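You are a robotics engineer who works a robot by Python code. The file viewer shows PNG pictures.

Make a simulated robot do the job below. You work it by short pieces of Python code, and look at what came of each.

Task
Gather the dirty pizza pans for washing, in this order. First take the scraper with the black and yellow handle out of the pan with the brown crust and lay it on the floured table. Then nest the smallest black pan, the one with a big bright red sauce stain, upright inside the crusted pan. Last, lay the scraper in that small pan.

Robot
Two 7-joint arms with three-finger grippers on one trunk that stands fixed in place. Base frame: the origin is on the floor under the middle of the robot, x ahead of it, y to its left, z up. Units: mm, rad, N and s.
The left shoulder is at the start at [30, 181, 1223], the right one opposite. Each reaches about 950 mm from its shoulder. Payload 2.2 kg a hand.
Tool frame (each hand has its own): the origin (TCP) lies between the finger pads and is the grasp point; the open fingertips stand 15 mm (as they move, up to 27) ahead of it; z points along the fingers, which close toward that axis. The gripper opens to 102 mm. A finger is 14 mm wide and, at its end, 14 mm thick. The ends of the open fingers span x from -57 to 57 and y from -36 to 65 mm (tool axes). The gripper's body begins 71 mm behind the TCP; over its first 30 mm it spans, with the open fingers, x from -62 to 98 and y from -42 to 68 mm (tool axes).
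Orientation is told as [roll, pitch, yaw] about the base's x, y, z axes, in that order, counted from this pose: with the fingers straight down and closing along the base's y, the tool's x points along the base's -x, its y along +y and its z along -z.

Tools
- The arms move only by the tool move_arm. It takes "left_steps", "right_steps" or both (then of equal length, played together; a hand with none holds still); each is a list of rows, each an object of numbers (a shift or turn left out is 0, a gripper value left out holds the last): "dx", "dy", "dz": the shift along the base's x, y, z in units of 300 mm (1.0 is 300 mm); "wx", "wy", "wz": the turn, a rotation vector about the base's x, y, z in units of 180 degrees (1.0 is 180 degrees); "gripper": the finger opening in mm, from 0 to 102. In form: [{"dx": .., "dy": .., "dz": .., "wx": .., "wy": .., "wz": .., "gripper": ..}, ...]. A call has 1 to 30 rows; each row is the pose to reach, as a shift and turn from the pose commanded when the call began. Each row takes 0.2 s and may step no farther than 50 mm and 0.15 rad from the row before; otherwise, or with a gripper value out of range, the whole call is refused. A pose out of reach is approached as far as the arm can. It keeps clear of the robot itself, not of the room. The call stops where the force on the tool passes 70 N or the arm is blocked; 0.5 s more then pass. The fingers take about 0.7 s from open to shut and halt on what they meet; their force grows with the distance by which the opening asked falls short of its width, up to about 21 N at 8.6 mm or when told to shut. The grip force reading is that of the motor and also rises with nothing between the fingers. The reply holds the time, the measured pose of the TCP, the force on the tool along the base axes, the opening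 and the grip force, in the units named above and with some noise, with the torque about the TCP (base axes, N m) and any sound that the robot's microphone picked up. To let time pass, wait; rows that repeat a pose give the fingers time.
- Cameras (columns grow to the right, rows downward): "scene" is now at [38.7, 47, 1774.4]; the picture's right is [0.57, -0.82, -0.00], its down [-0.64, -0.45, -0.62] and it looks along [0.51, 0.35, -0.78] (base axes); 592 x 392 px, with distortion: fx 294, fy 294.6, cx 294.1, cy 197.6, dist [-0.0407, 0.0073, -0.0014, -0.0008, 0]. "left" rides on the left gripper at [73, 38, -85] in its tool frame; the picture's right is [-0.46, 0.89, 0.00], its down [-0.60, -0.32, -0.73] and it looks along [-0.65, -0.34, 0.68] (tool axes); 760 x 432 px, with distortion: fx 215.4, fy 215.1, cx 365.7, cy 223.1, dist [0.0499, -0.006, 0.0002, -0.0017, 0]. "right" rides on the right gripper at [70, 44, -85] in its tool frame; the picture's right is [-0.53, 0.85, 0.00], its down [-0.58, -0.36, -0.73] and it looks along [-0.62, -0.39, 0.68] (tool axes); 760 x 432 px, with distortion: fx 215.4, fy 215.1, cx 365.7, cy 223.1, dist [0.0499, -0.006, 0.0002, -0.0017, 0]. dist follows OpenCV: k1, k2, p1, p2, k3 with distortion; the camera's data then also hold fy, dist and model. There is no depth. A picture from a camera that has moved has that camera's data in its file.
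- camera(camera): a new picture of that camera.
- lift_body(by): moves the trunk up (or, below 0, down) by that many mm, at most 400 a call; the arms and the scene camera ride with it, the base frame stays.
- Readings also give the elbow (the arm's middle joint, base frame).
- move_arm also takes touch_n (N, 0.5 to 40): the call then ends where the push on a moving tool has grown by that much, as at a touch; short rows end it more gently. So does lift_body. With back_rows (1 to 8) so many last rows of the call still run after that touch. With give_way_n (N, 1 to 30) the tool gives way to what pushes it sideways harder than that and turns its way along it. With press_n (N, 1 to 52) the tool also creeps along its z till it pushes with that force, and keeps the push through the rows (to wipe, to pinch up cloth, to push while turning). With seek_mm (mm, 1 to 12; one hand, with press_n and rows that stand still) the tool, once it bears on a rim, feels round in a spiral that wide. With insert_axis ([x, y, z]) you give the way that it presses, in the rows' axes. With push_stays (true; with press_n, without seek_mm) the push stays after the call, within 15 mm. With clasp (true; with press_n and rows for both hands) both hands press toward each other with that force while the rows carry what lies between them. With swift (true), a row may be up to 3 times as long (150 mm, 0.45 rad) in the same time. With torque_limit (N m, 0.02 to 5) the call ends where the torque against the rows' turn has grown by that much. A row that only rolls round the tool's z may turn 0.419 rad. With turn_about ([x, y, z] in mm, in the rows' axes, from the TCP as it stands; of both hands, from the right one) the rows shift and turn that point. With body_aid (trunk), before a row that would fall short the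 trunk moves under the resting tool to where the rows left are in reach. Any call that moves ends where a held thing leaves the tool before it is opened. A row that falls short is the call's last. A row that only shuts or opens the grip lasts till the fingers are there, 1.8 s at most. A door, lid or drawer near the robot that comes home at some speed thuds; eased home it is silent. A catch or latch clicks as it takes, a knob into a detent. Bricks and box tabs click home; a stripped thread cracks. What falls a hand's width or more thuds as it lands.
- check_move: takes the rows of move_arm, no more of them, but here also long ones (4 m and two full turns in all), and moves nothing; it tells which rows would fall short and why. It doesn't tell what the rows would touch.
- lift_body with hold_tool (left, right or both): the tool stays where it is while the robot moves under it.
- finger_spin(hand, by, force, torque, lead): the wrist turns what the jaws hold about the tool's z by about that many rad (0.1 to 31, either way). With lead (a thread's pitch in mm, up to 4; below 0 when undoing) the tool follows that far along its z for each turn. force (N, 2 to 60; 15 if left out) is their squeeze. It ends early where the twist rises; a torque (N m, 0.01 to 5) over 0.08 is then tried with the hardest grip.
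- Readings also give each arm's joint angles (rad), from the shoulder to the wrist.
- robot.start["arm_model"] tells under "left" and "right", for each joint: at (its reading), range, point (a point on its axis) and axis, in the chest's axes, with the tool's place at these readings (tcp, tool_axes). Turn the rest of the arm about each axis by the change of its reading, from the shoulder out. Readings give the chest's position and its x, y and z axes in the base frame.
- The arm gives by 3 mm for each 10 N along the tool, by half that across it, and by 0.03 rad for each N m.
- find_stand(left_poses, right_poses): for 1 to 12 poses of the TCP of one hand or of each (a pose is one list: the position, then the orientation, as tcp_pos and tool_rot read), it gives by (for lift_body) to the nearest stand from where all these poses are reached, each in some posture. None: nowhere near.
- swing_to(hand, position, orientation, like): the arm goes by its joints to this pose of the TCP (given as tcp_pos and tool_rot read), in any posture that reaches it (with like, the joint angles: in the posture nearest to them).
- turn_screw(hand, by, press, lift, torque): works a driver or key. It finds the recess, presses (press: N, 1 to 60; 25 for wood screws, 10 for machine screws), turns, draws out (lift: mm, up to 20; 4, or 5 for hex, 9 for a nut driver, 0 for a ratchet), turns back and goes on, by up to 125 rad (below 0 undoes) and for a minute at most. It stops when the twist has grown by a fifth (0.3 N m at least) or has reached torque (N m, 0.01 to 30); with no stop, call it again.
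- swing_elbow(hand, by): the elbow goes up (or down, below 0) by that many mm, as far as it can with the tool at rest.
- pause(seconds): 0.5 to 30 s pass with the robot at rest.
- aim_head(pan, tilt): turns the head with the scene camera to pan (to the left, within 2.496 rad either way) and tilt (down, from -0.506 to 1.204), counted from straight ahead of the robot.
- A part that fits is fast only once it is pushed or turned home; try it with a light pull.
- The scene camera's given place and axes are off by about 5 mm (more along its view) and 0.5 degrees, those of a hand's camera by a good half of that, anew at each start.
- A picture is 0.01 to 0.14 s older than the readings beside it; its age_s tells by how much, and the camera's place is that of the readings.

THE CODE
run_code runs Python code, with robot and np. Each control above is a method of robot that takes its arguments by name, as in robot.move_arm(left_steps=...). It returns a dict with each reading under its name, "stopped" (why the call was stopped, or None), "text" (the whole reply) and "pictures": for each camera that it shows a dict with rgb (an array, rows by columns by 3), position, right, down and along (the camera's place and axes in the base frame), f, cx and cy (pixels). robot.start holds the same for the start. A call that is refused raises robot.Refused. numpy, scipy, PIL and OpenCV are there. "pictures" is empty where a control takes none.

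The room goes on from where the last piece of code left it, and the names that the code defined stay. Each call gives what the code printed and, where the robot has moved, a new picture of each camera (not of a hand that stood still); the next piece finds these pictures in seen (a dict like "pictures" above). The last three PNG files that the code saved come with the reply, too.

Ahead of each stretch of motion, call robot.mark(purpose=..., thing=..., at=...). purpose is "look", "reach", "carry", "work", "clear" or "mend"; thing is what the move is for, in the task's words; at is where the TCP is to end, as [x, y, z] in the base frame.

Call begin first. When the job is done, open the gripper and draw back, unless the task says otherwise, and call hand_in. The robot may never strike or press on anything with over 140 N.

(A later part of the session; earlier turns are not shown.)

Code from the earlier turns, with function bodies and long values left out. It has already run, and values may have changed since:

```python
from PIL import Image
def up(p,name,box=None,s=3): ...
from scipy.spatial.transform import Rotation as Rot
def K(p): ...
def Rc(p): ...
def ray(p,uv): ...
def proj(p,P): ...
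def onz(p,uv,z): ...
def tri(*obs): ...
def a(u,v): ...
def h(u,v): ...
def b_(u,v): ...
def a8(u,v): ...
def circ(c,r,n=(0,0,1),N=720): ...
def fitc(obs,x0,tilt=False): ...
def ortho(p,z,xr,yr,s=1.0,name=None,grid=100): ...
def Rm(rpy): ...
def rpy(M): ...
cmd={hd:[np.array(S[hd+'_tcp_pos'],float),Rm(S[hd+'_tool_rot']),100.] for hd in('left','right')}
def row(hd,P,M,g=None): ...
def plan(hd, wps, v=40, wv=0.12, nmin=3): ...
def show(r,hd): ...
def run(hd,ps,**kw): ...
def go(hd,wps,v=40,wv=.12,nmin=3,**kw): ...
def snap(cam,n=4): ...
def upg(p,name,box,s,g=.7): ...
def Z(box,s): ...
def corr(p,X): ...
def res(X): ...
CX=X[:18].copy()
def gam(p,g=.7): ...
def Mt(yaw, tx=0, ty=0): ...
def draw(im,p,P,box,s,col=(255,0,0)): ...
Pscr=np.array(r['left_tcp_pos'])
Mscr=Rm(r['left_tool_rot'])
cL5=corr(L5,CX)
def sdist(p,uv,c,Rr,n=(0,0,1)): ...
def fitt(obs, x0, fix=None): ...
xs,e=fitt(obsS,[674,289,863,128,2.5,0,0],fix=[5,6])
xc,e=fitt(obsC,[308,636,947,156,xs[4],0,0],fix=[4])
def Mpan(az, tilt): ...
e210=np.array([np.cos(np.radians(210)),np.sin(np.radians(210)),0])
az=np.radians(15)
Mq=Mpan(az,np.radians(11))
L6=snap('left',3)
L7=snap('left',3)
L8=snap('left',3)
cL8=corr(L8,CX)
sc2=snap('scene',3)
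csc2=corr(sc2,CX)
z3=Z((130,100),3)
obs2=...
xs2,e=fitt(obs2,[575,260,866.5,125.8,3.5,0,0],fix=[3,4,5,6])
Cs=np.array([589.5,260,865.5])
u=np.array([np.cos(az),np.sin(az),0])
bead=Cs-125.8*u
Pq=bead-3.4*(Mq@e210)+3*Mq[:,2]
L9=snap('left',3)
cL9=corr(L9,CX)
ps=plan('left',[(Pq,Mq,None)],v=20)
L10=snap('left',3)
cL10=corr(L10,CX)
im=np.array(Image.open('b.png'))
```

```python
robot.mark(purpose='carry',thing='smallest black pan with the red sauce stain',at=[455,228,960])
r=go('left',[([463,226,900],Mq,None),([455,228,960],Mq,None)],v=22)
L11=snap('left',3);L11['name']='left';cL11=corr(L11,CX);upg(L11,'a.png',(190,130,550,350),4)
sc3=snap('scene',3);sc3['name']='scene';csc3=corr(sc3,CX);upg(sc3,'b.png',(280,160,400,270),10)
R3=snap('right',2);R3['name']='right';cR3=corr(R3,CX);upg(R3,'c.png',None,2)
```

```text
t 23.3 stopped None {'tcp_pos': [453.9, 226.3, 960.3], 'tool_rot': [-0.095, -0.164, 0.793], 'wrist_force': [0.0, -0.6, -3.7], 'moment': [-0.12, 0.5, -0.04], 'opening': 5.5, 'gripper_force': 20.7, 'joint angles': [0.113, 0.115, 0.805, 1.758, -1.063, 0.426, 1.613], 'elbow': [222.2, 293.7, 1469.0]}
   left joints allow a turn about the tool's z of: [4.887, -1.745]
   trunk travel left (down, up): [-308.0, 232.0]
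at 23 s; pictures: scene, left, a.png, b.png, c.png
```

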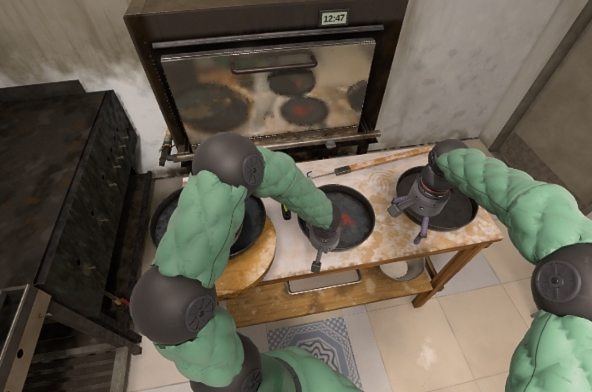

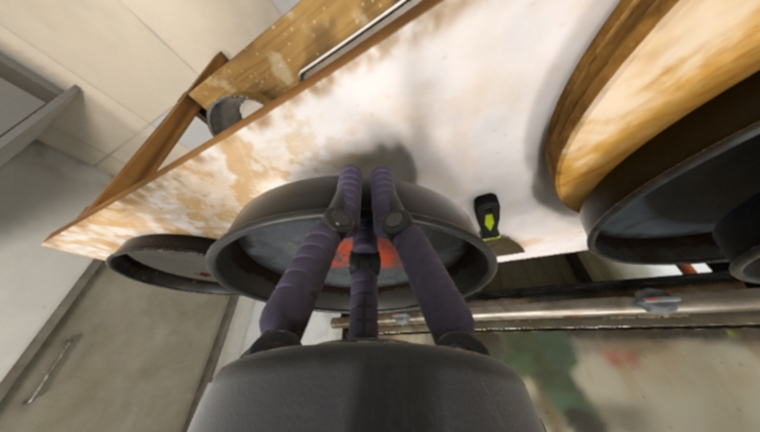

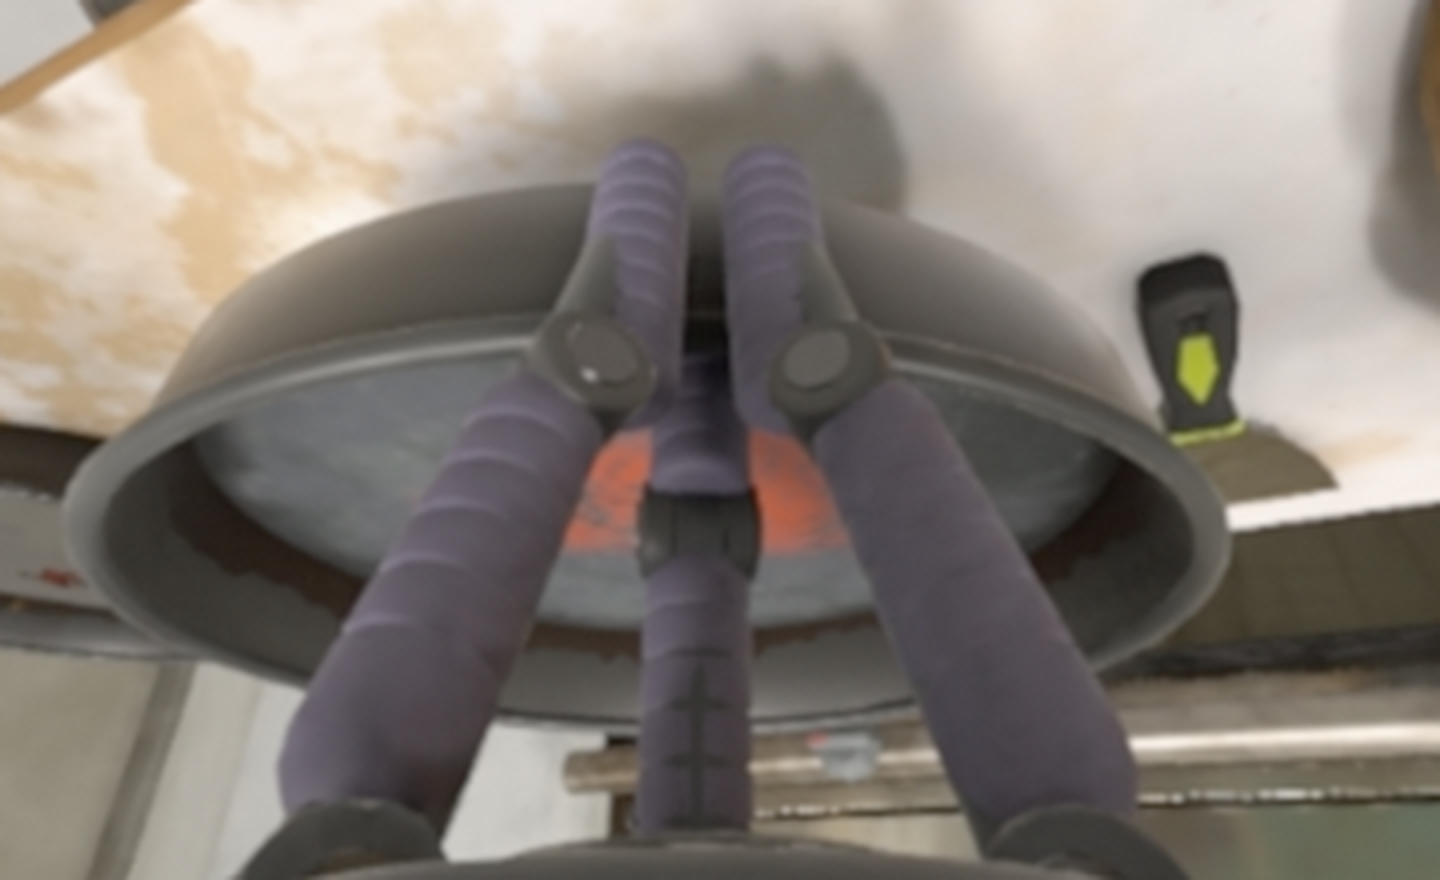

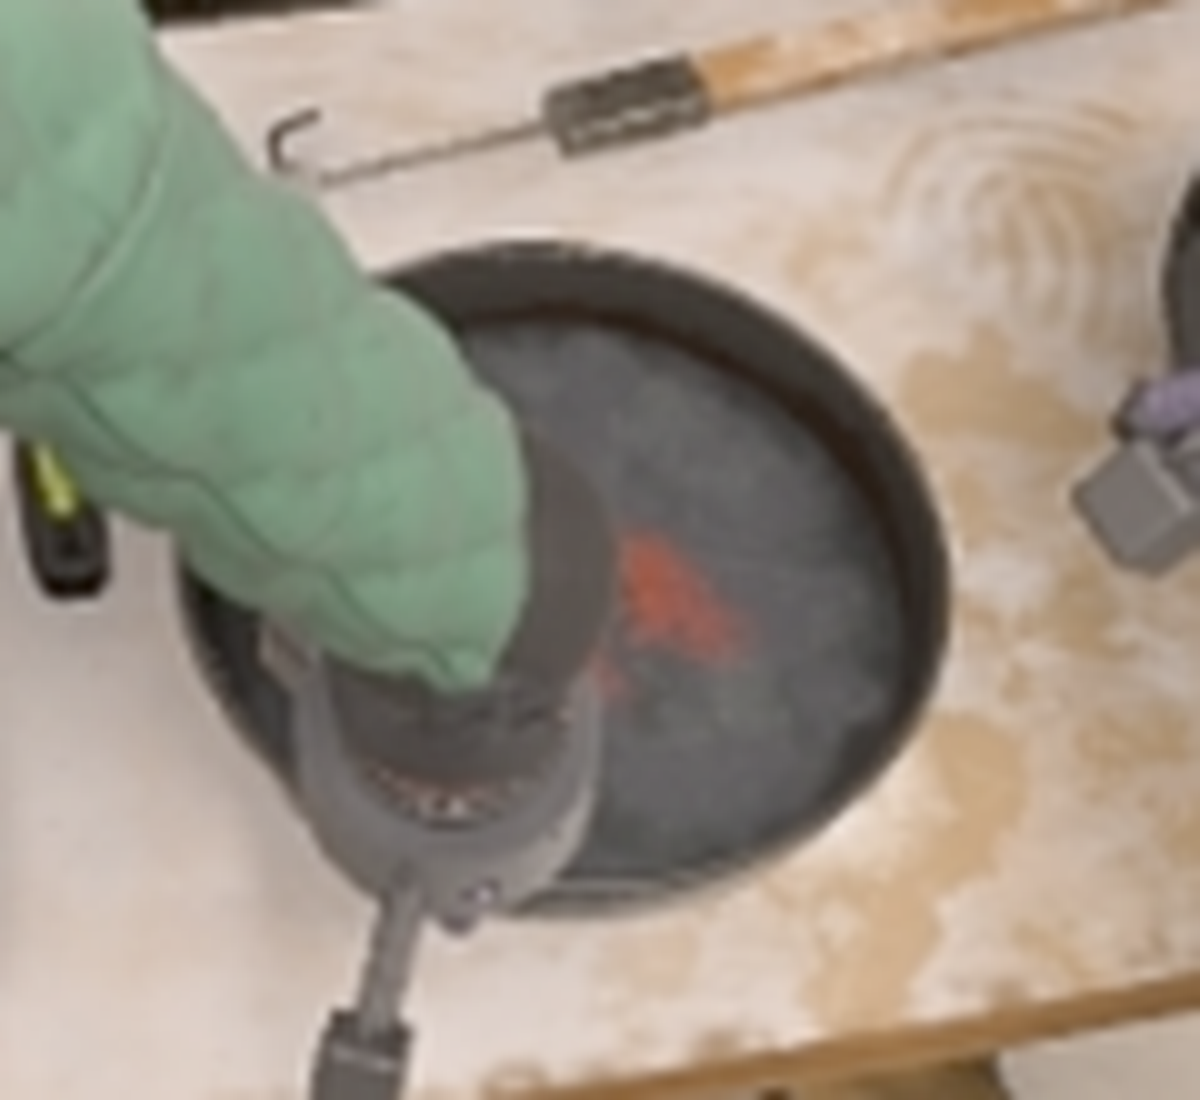

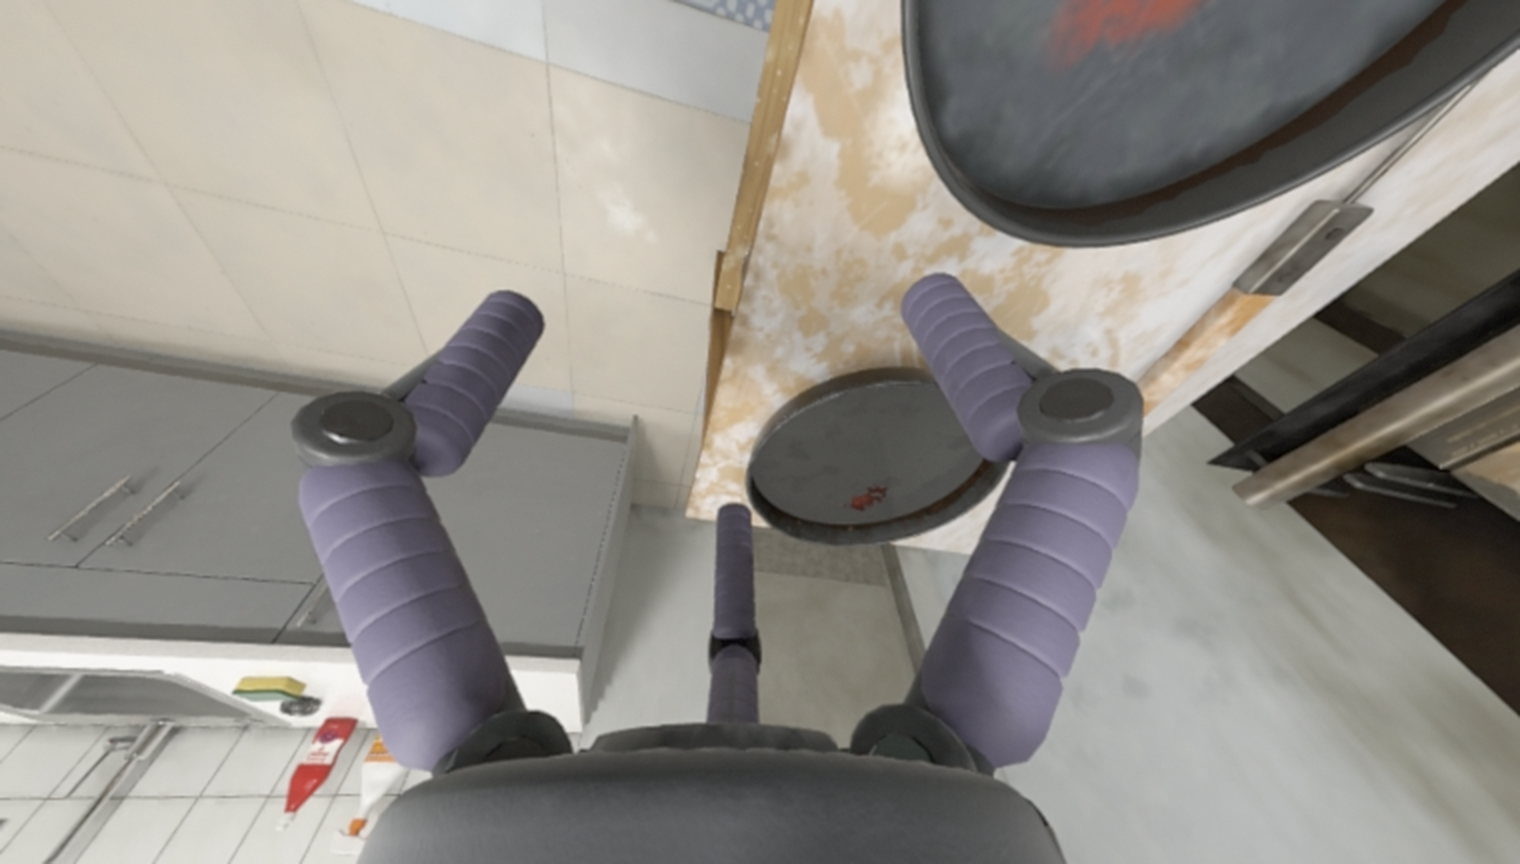

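```python
z4=Z((190,130),4)
heldpts=[z4(*q) for q in[(500,316),(350,336),(200,388),(110,440),(63,520),(90,595),(200,657),(290,687),(520,720),(620,725),(800,722),(900,712),(1110,668),(1190,612),(1232,540),(1195,465),(1100,395),(950,343)]]
ob=[(cL11,heldpts,1),(csc3,[b_(*q) for q in[(390,268),(540,238),(700,270),(830,358),(915,475),(953,600),(925,730),(830,830),(178,570),(200,660)]],1),
(cR3,[h(*q) for q in[(901,10),(908,90),(935,170),(990,225),(1080,248),(1180,232),(1300,187),(1420,117),(1510,55)]],1)]
xh,e=fitt(ob,[580,255,966,125.8,3.5,0,0],fix=[3,4]);print(xh,e)
print(fitt(ob[:1],xh,fix=[3,4]));print(fitt(ob,xh,fix=[4]))
Pn=np.array(r['left_tcp_pos']);Mn=Rm(r['left_tool_rot'])
nh=np.array([xh[5],xh[6],1]);nh/=np.linalg.norm(nh)
c_t=Mn.T@(xh[:3]-Pn);n_t=Mn.T@nh;print(c_t,n_t,'cmd-meas',cmd['left'][0]-Pn,Rot.from_matrix(cmd['left'][1]@Mn.T).as_rotvec())
Mlev=Rot.from_rotvec(np.cross(nh,[0,0,1])).as_matrix()@Mn
def Rz(d):return Rot.from_euler('z',d,degrees=True).as_matrix()
def panpose(C,d):
    M=Rz(d)@Mlev;return (np.array(C,float)-M@c_t,M,None)
Cd=np.array([305,641,954.]);print(panpose(Cd,58))
wps=[panpose([560,295,1015],6),panpose([455,480,1030],31),panpose([330,620,1025],54),panpose(Cd+[0,0,52],58)]
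ps=plan('left',wps,v=26,wv=.075);print(len(ps),robot.check_move(left_steps=[row('left',*p) for p in ps+[panpose(Cd,58)]])['text'])
for p in ps:
    C=p[0]+p[1]@c_t;print(p[0].round(),C.round(),round(np.hypot(*(C-xc[:3])[:2])-129-159))
```

```text
[577.758 253.437 965.559 125.8     3.5    -0.018   0.005] 0.5664671227685847
(array([577.012, 253.725, 965.51 , 125.8  ,   3.5  ,  -0.014,   0.008]), 0.4943575653968731)
(array([578.382, 253.943, 965.204, 126.551,   3.5  ,  -0.015,   0.006]), 0.51802620969706)
[-105.68   -67.737   18.668] [-0.154 -0.077 -0.985] cmd-meas [ 1.1  1.7 -0.3] [ 0.    -0.003  0.   ]
(array([262.321, 521.527, 950.881]), array([[ 0.227, -0.973,  0.041],
       [-0.962, -0.217,  0.167],
       [-0.154, -0.077, -0.985]]), None)
17 every row is in reach
[453. 231. 969.] [577. 260. 975.] 176
[449. 238. 988.] [572. 270. 992.] 164
[ 442.  250. 1009.] [ 563.  288. 1012.] 145
[ 434.  266. 1015.] [ 552.  310. 1018.] 120
[ 423.  286. 1019.] [ 539.  338. 1022.] 90
[ 411.  309. 1022.] [ 522.  369. 1025.] 55
[ 397.  334. 1025.] [ 504.  402. 1028.] 18
[ 383.  359. 1026.] [ 484.  436. 1029.] -20
[ 369.  383. 1027.] [ 464.  467. 1030.] -57
[ 355.  405. 1027.] [ 443.  496. 1030.] -92
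[ 339.  427. 1027.] [ 421.  524. 1030.] -128
[ 323.  449. 1026.] [ 397.  552. 1029.] -165
[ 307.  470. 1025.] [ 372.  579. 1028.] -201
[ 291.  489. 1023.] [ 348.  603. 1027.] -235
[ 276.  507. 1021.] [ 326.  624. 1024.] -265
[ 267.  517. 1010.] [ 312.  636. 1013.] -283
[ 262.  522. 1003.] [ 305.  641. 1006.] -283
at 23 s; pictures: scene
```

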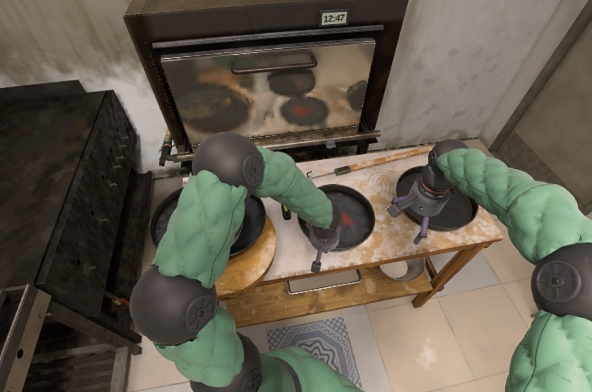

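```python
robot.mark(purpose='carry',thing='smallest black pan with the red sauce stain',at=panpose(Cd,58)[0].tolist())
r=run('left',ps)
L12=snap('left',3);L12['name']='left';cL12=corr(L12,CX);upg(L12,'a.png',(190,100,550,350),4)
sc4=snap('scene',3);sc4['name']='scene';csc4=corr(sc4,CX);upg(sc4,'b.png',(120,150,300,300),7)
Pn=np.array(r['left_tcp_pos']);Mn=Rm(r['left_tool_rot']);print(Pn+Mn@c_t,Mn@n_t)
for n,p,bx,s in(('a.png',cL12,(190,100),4),('b.png',csc4,(120,150),7)):
    im=np.array(Image.open(n));draw(im,p,circ(xc[:3],xc[3]),bx,s);draw(im,p,circ(Pn+Mn@c_t,125.8,Mn@n_t),bx,s,(0,255,255));Image.fromarray(im).save(n)
```

```text
t 27.5 stopped None {'tcp_pos': [262.2, 519.7, 1003.7], 'tool_rot': [-0.077, -0.148, 1.797], 'wrist_force': [-0.1, -0.5, -4.1], 'moment': [-0.46, 0.21, 0.01], 'opening': 5.5, 'gripper_force': 21.6, 'joint angles': [0.902, -0.124, 0.571, 1.948, -0.754, 0.405, 1.531], 'elbow': [86.8, 367.5, 1517.5]}
   left joints allow a turn about the tool's z of: [4.712, -1.571]
   trunk travel left (down, up): [-308.0, 232.0]
[ 305.529  638.957 1006.028] [-0.     0.007  1.   ]
at 28 s; pictures: scene, left, a.png, b.png
```

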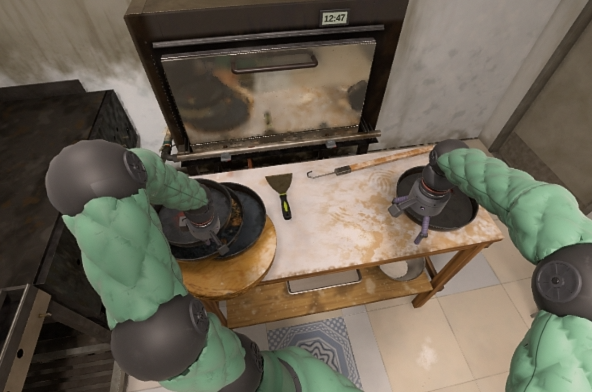

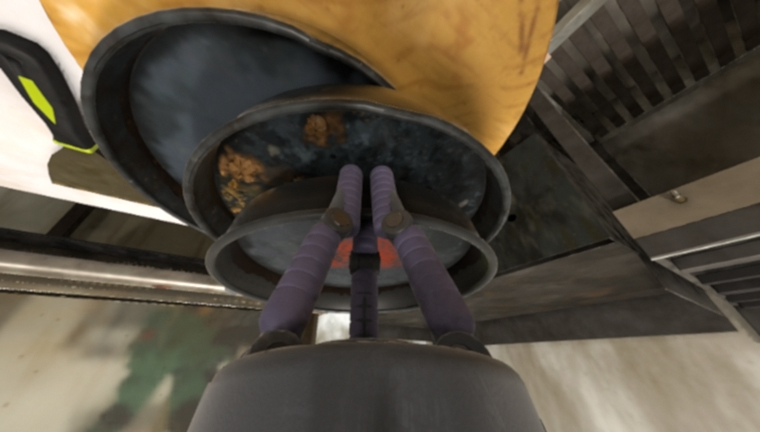

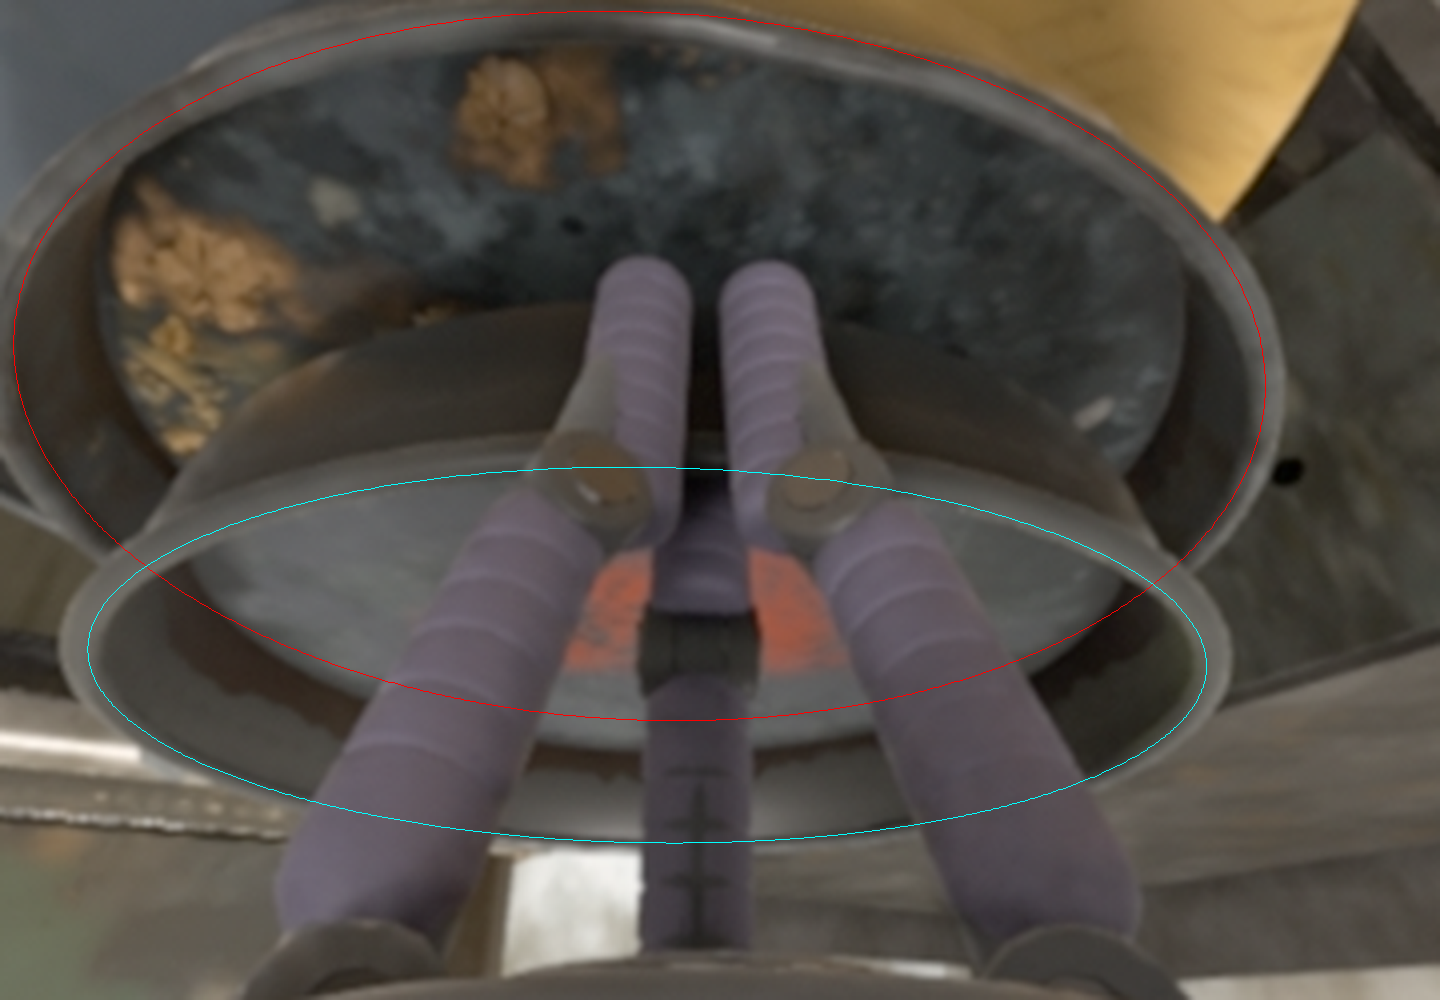

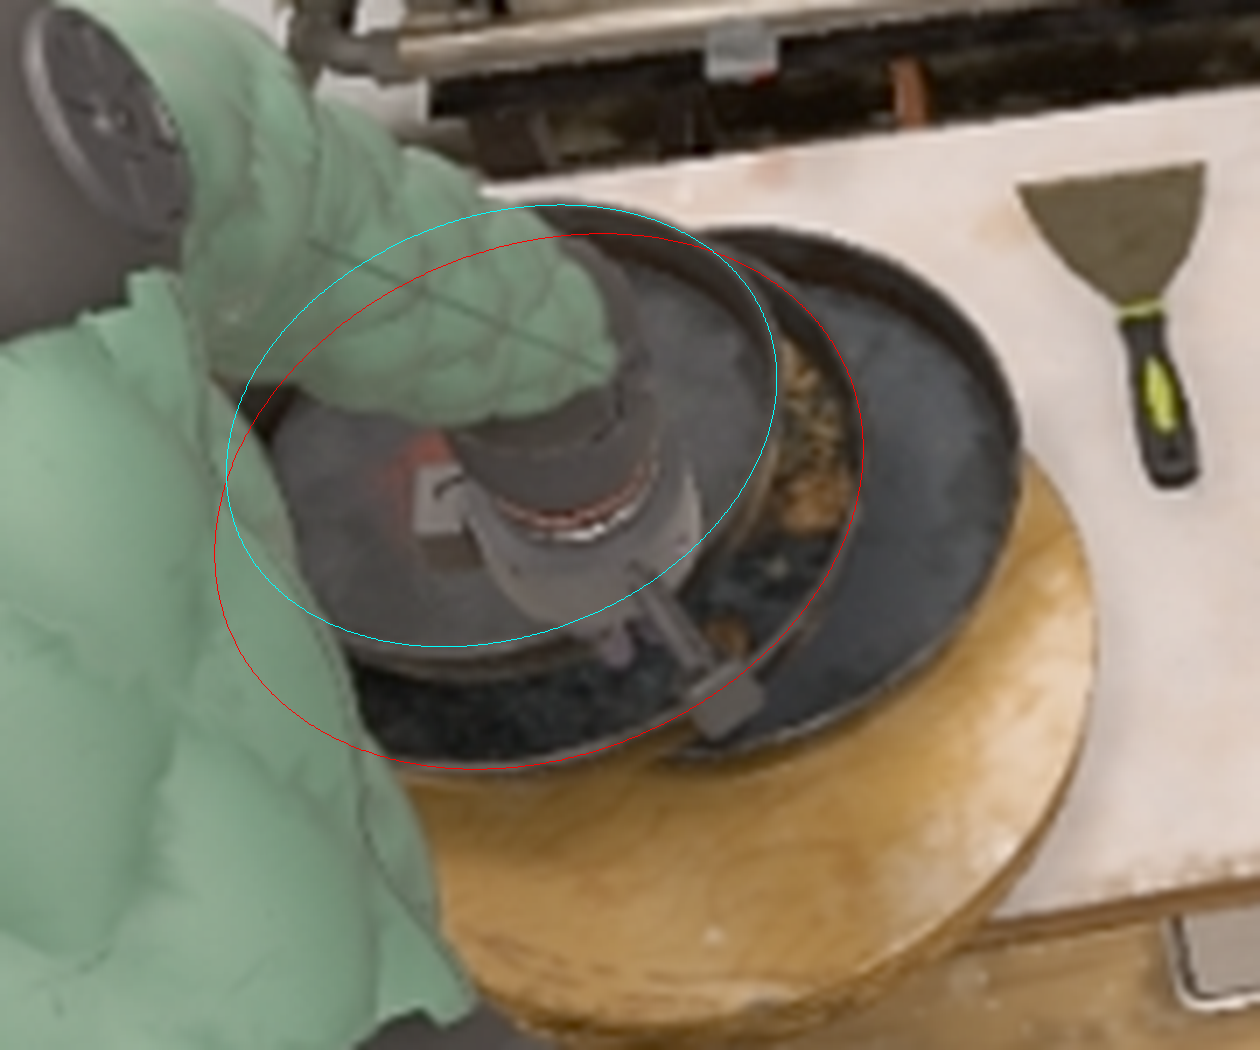

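```python
P=cmd['left'][0].copy();M=cmd['left'][1]
ds=[5,10,15,20,25,30,35,40,44,47,49,50.5,52,53.5,55,56.5]
r=run('left',[(P+np.array([-1,5,0])*min(1,d/20)-[0,0,d],M,None) for d in ds],touch_n=3.5)
L13=snap('left',3);L13['name']='left';cL13=corr(L13,CX);upg(L13,'a.png',(150,100,590,350),3.4)
Pn=np.array(r['left_tcp_pos']);Mn=Rm(r['left_tool_rot']);print(Pn+Mn@c_t,Mn@n_t)
im=np.array(Image.open('a.png'));draw(im,cL13,circ(xc[:3],xc[3]),(150,100),3.4);draw(im,cL13,circ(Pn+Mn@c_t,125.8,Mn@n_t),(150,100),3.4,(0,255,255));Image.fromarray(im).save('a.png')
```

```text
t 30.7 stopped stopped in row 13 (left hand): the force on the tool changed by as much as was asked; the commanded pose now lies on the row's line, as far along as the tool got {'tcp_pos': [263.2, 525.2, 953.7], 'tool_rot': [-0.085, -0.162, 1.798], 'wrist_force': [1.6, -1.0, -2.3], 'moment': [-0.38, 0.0, 0.02], 'opening': 5.5, 'gripper_force': 21.5, 'joint angles': [0.937, -0.084, 0.724, 1.838, -0.937, 0.326, 1.693], 'elbow': [106.3, 385.8, 1483.7]}
   left joints allow a turn about the tool's z of: [5.061, -1.745]
   trunk travel left (down, up): [-308.0, 232.0]
   stopped in row 13 (left hand): the force on the tool changed by as much as was asked; the commanded pose now lies on the row's line, as far along as the tool got
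[306.542 644.395 958.064] [-0.005 -0.009  1.   ]
at 31 s; pictures: scene, left, a.png
```

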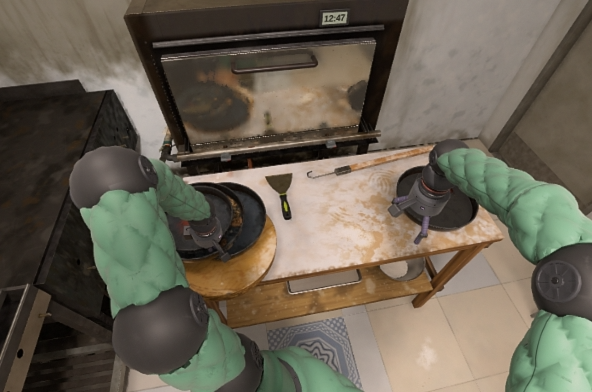

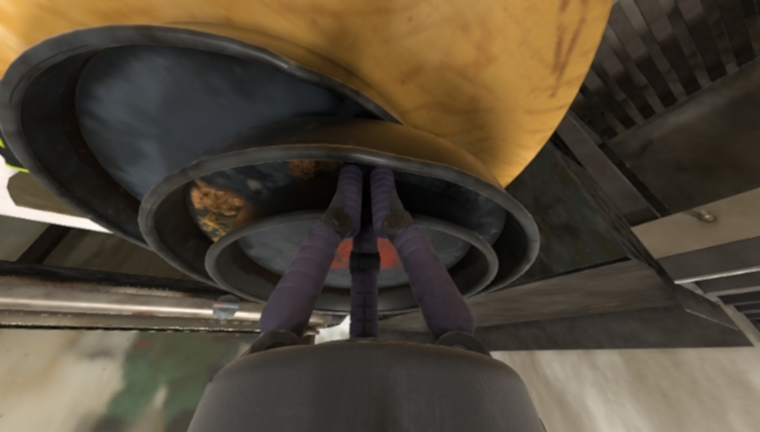

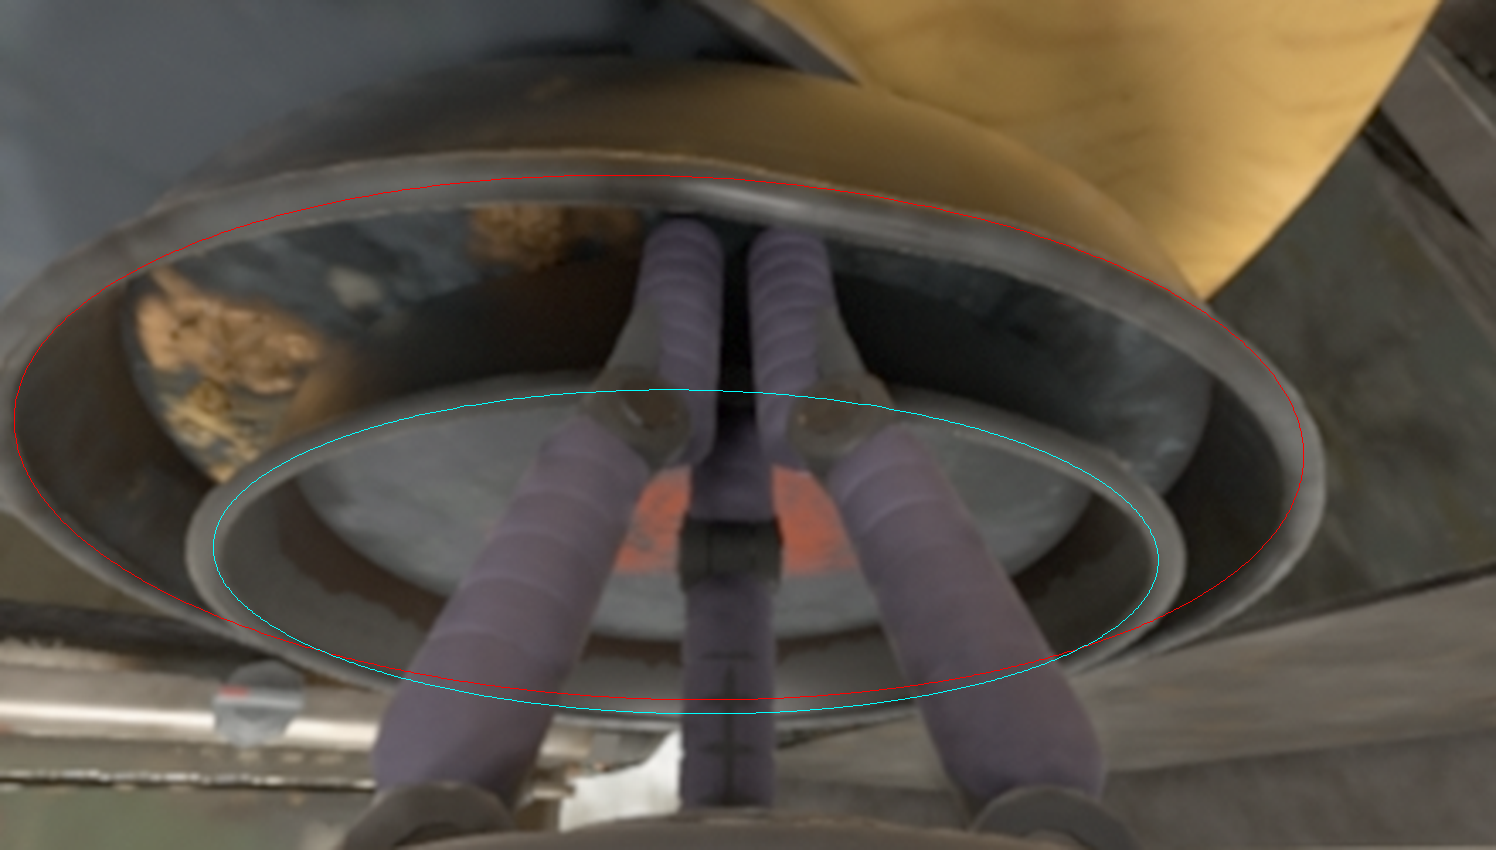

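```python
P=cmd['left'][0].copy();M=cmd['left'][1]
robot.mark(purpose='clear',thing='smallest black pan with the red sauce stain',at=(P-58*M[:,2]).tolist())
r=run('left',[(P,M,25.)]+[(P-d*M[:,2],M,None) for d in(8,24,44,58)])
L14=snap('left',3);L14['name']='left';cL14=corr(L14,CX);upg(L14,'a.png',(170,80,550,320),4)
sc5=snap('scene',3);sc5['name']='scene';csc5=corr(sc5,CX);upg(sc5,'b.png',(120,150,300,300),7)
cL6=corr(L6,CX)
for k,uv5,uv6 in(('ytip',(767,423),(765,327)),('yA',(657,277),(682,198)),('yB',(690,262),(707,184))):
    print(k,onz(cL5,h(*uv5),857).round(1),onz(cL6,h(*uv6),857).round(1))
im=np.array(Image.open('b.png'))
draw(im,csc5,[onz(cL6,h(*q),z) for q,z in(((765,327),857),((682,198),857),((707,184),857),((765,327),857))],(120,150),7)
draw(im,csc5,[onz(cL5,h(*q),z) for q,z in(((775,600),833),((998,558),833))],(120,150),7)
draw(im,csc5,circ(xc[:3],xc[3]),(120,150),7);Image.fromarray(im).save('b.png')
```

```text
t 32.7 stopped None {'tcp_pos': [260.6, 515.5, 1012.5], 'tool_rot': [-0.074, -0.156, 1.797], 'wrist_force': [0.3, 0.5, 1.3], 'moment': [-0.01, 0.05, -0.02], 'opening': 22.5, 'gripper_force': 0.0, 'joint angles': [0.892, -0.161, 0.583, 1.958, -0.754, 0.422, 1.534], 'elbow': [80.5, 354.9, 1524.0]}
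   left joints allow a turn about the tool's z of: [4.712, -1.571]
   trunk travel left (down, up): [-308.0, 232.0]
ytip [595.  485.8 857. ] [592.5 482.1 857. ]
yA [562.9 448.4 857. ] [561.4 444.6 857. ]
yB [557.7 454.3 857. ] [555.8 450.6 857. ]
at 33 s; pictures: scene, left, a.png, b.png
```

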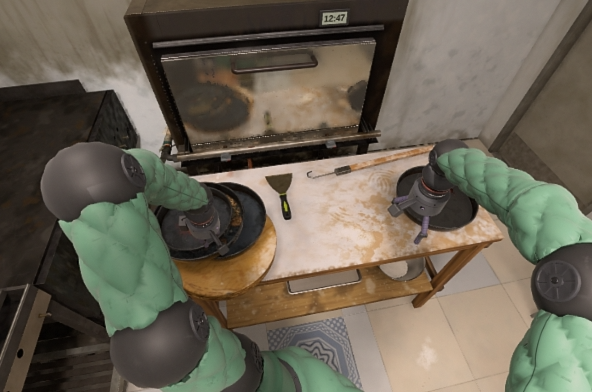

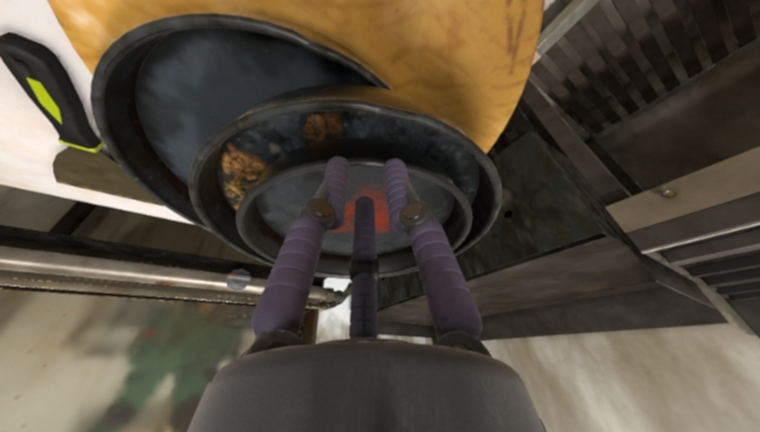

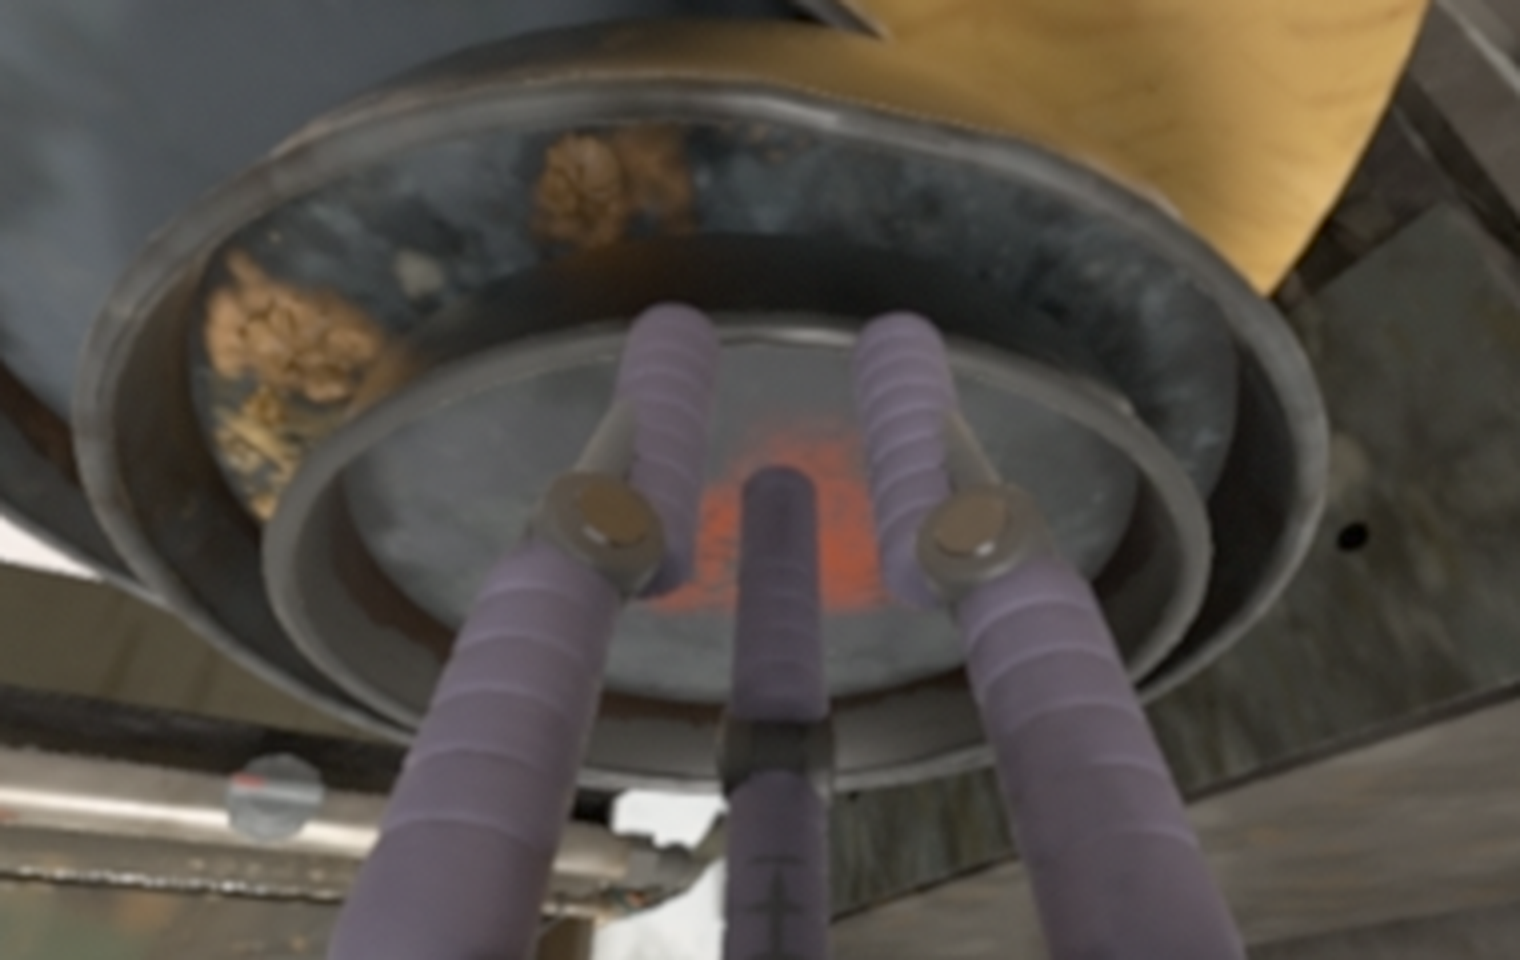

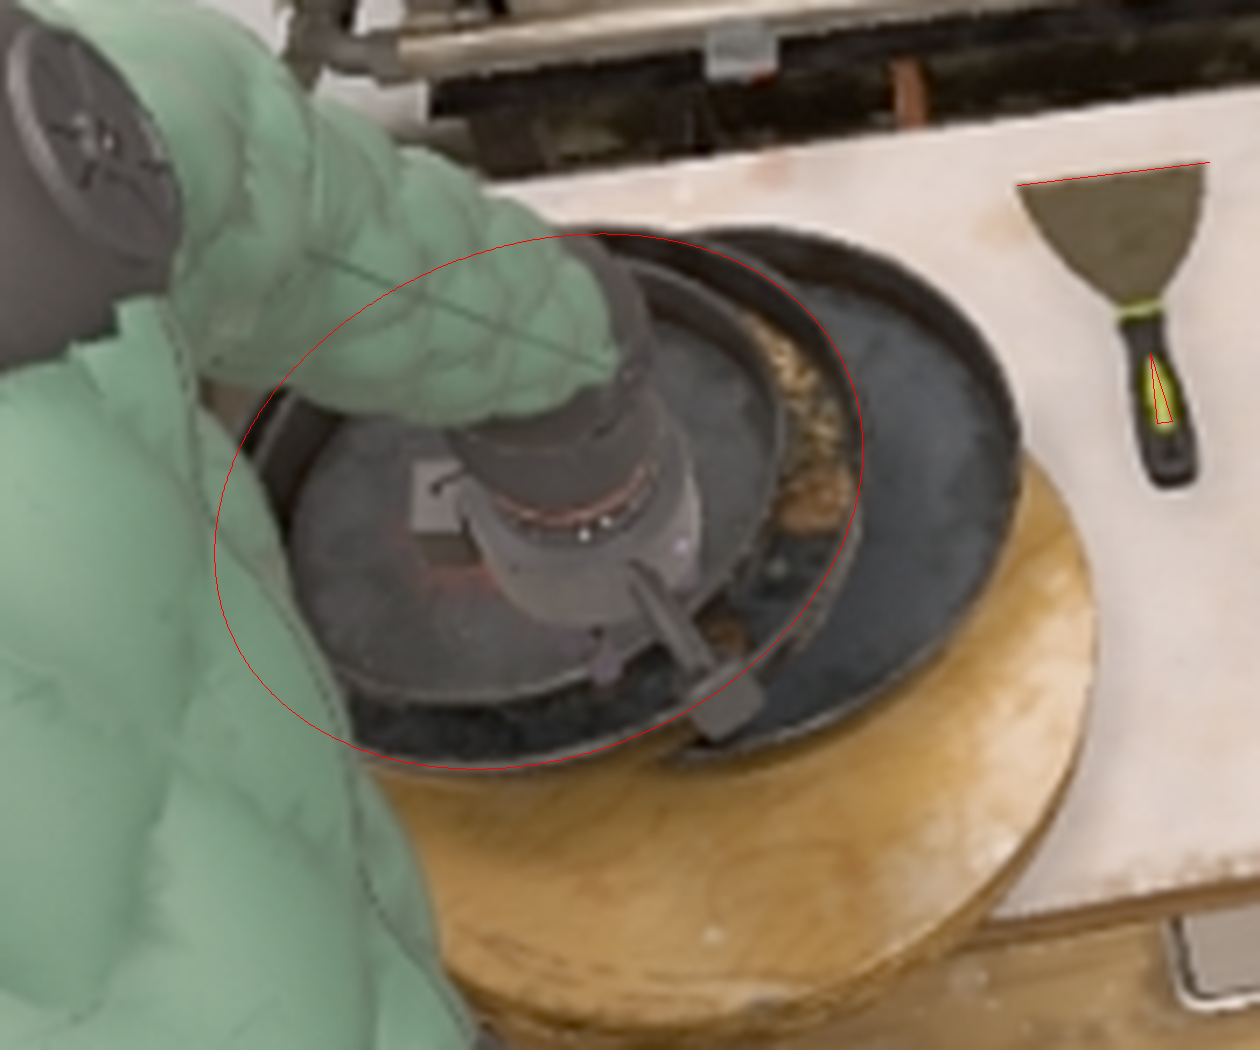

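```python
z5=Z((170,80),4)
obN=[(cL14,[z5(*q) for q in[(262,560),(285,480),(350,415),(470,355),(600,320),(780,310),(980,340),(1110,395),(1190,480),(1212,550),(1180,640),(1140,685),(960,775),(860,788),(700,792),(600,783),(390,718),(300,650)]],1)]
print(fitt(obN,[306,644,955,125.8,3.5,0,0],fix=[3,4]))
robot.mark(purpose='reach',thing='scraper with the black and yellow handle',at=Pscr.tolist())
r=go('left',[([400,497,1025],Mt(np.radians(78),np.radians(-3)),45),([565,480,990],Mt(np.radians(50),np.radians(1)),63),(Pscr+[0,0,48],Mscr,63)],v=42)
L15=snap('left',3);L15['name']='left';cL15=corr(L15,CX);upg(L15,'a.png',None,2)
sc6=snap('scene',3);sc6['name']='scene';csc6=corr(sc6,CX);upg(sc6,'b.png',(120,150,310,300),7)
```

```text
(array([306.572, 644.933, 960.243, 125.8  ,   3.5  ,  -0.017,   0.011]), 0.4796309523271917)
t 35.6 stopped None {'tcp_pos': [593.8, 476.7, 906.3], 'tool_rot': [0.01, 0.035, 0.795], 'wrist_force': [0.1, -0.1, 0.1], 'moment': [0.0, -0.01, -0.03], 'opening': 59.7, 'gripper_force': 0.0, 'joint angles': [0.497, 0.888, 0.223, 0.993, -0.382, 0.934, 0.515], 'elbow': [321.4, 389.9, 1326.2]}
   left joints allow a turn about the tool's z of: [3.491, -2.443]
   trunk travel left (down, up): [-308.0, 232.0]
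at 36 s; pictures: scene, left, a.png, b.png
```

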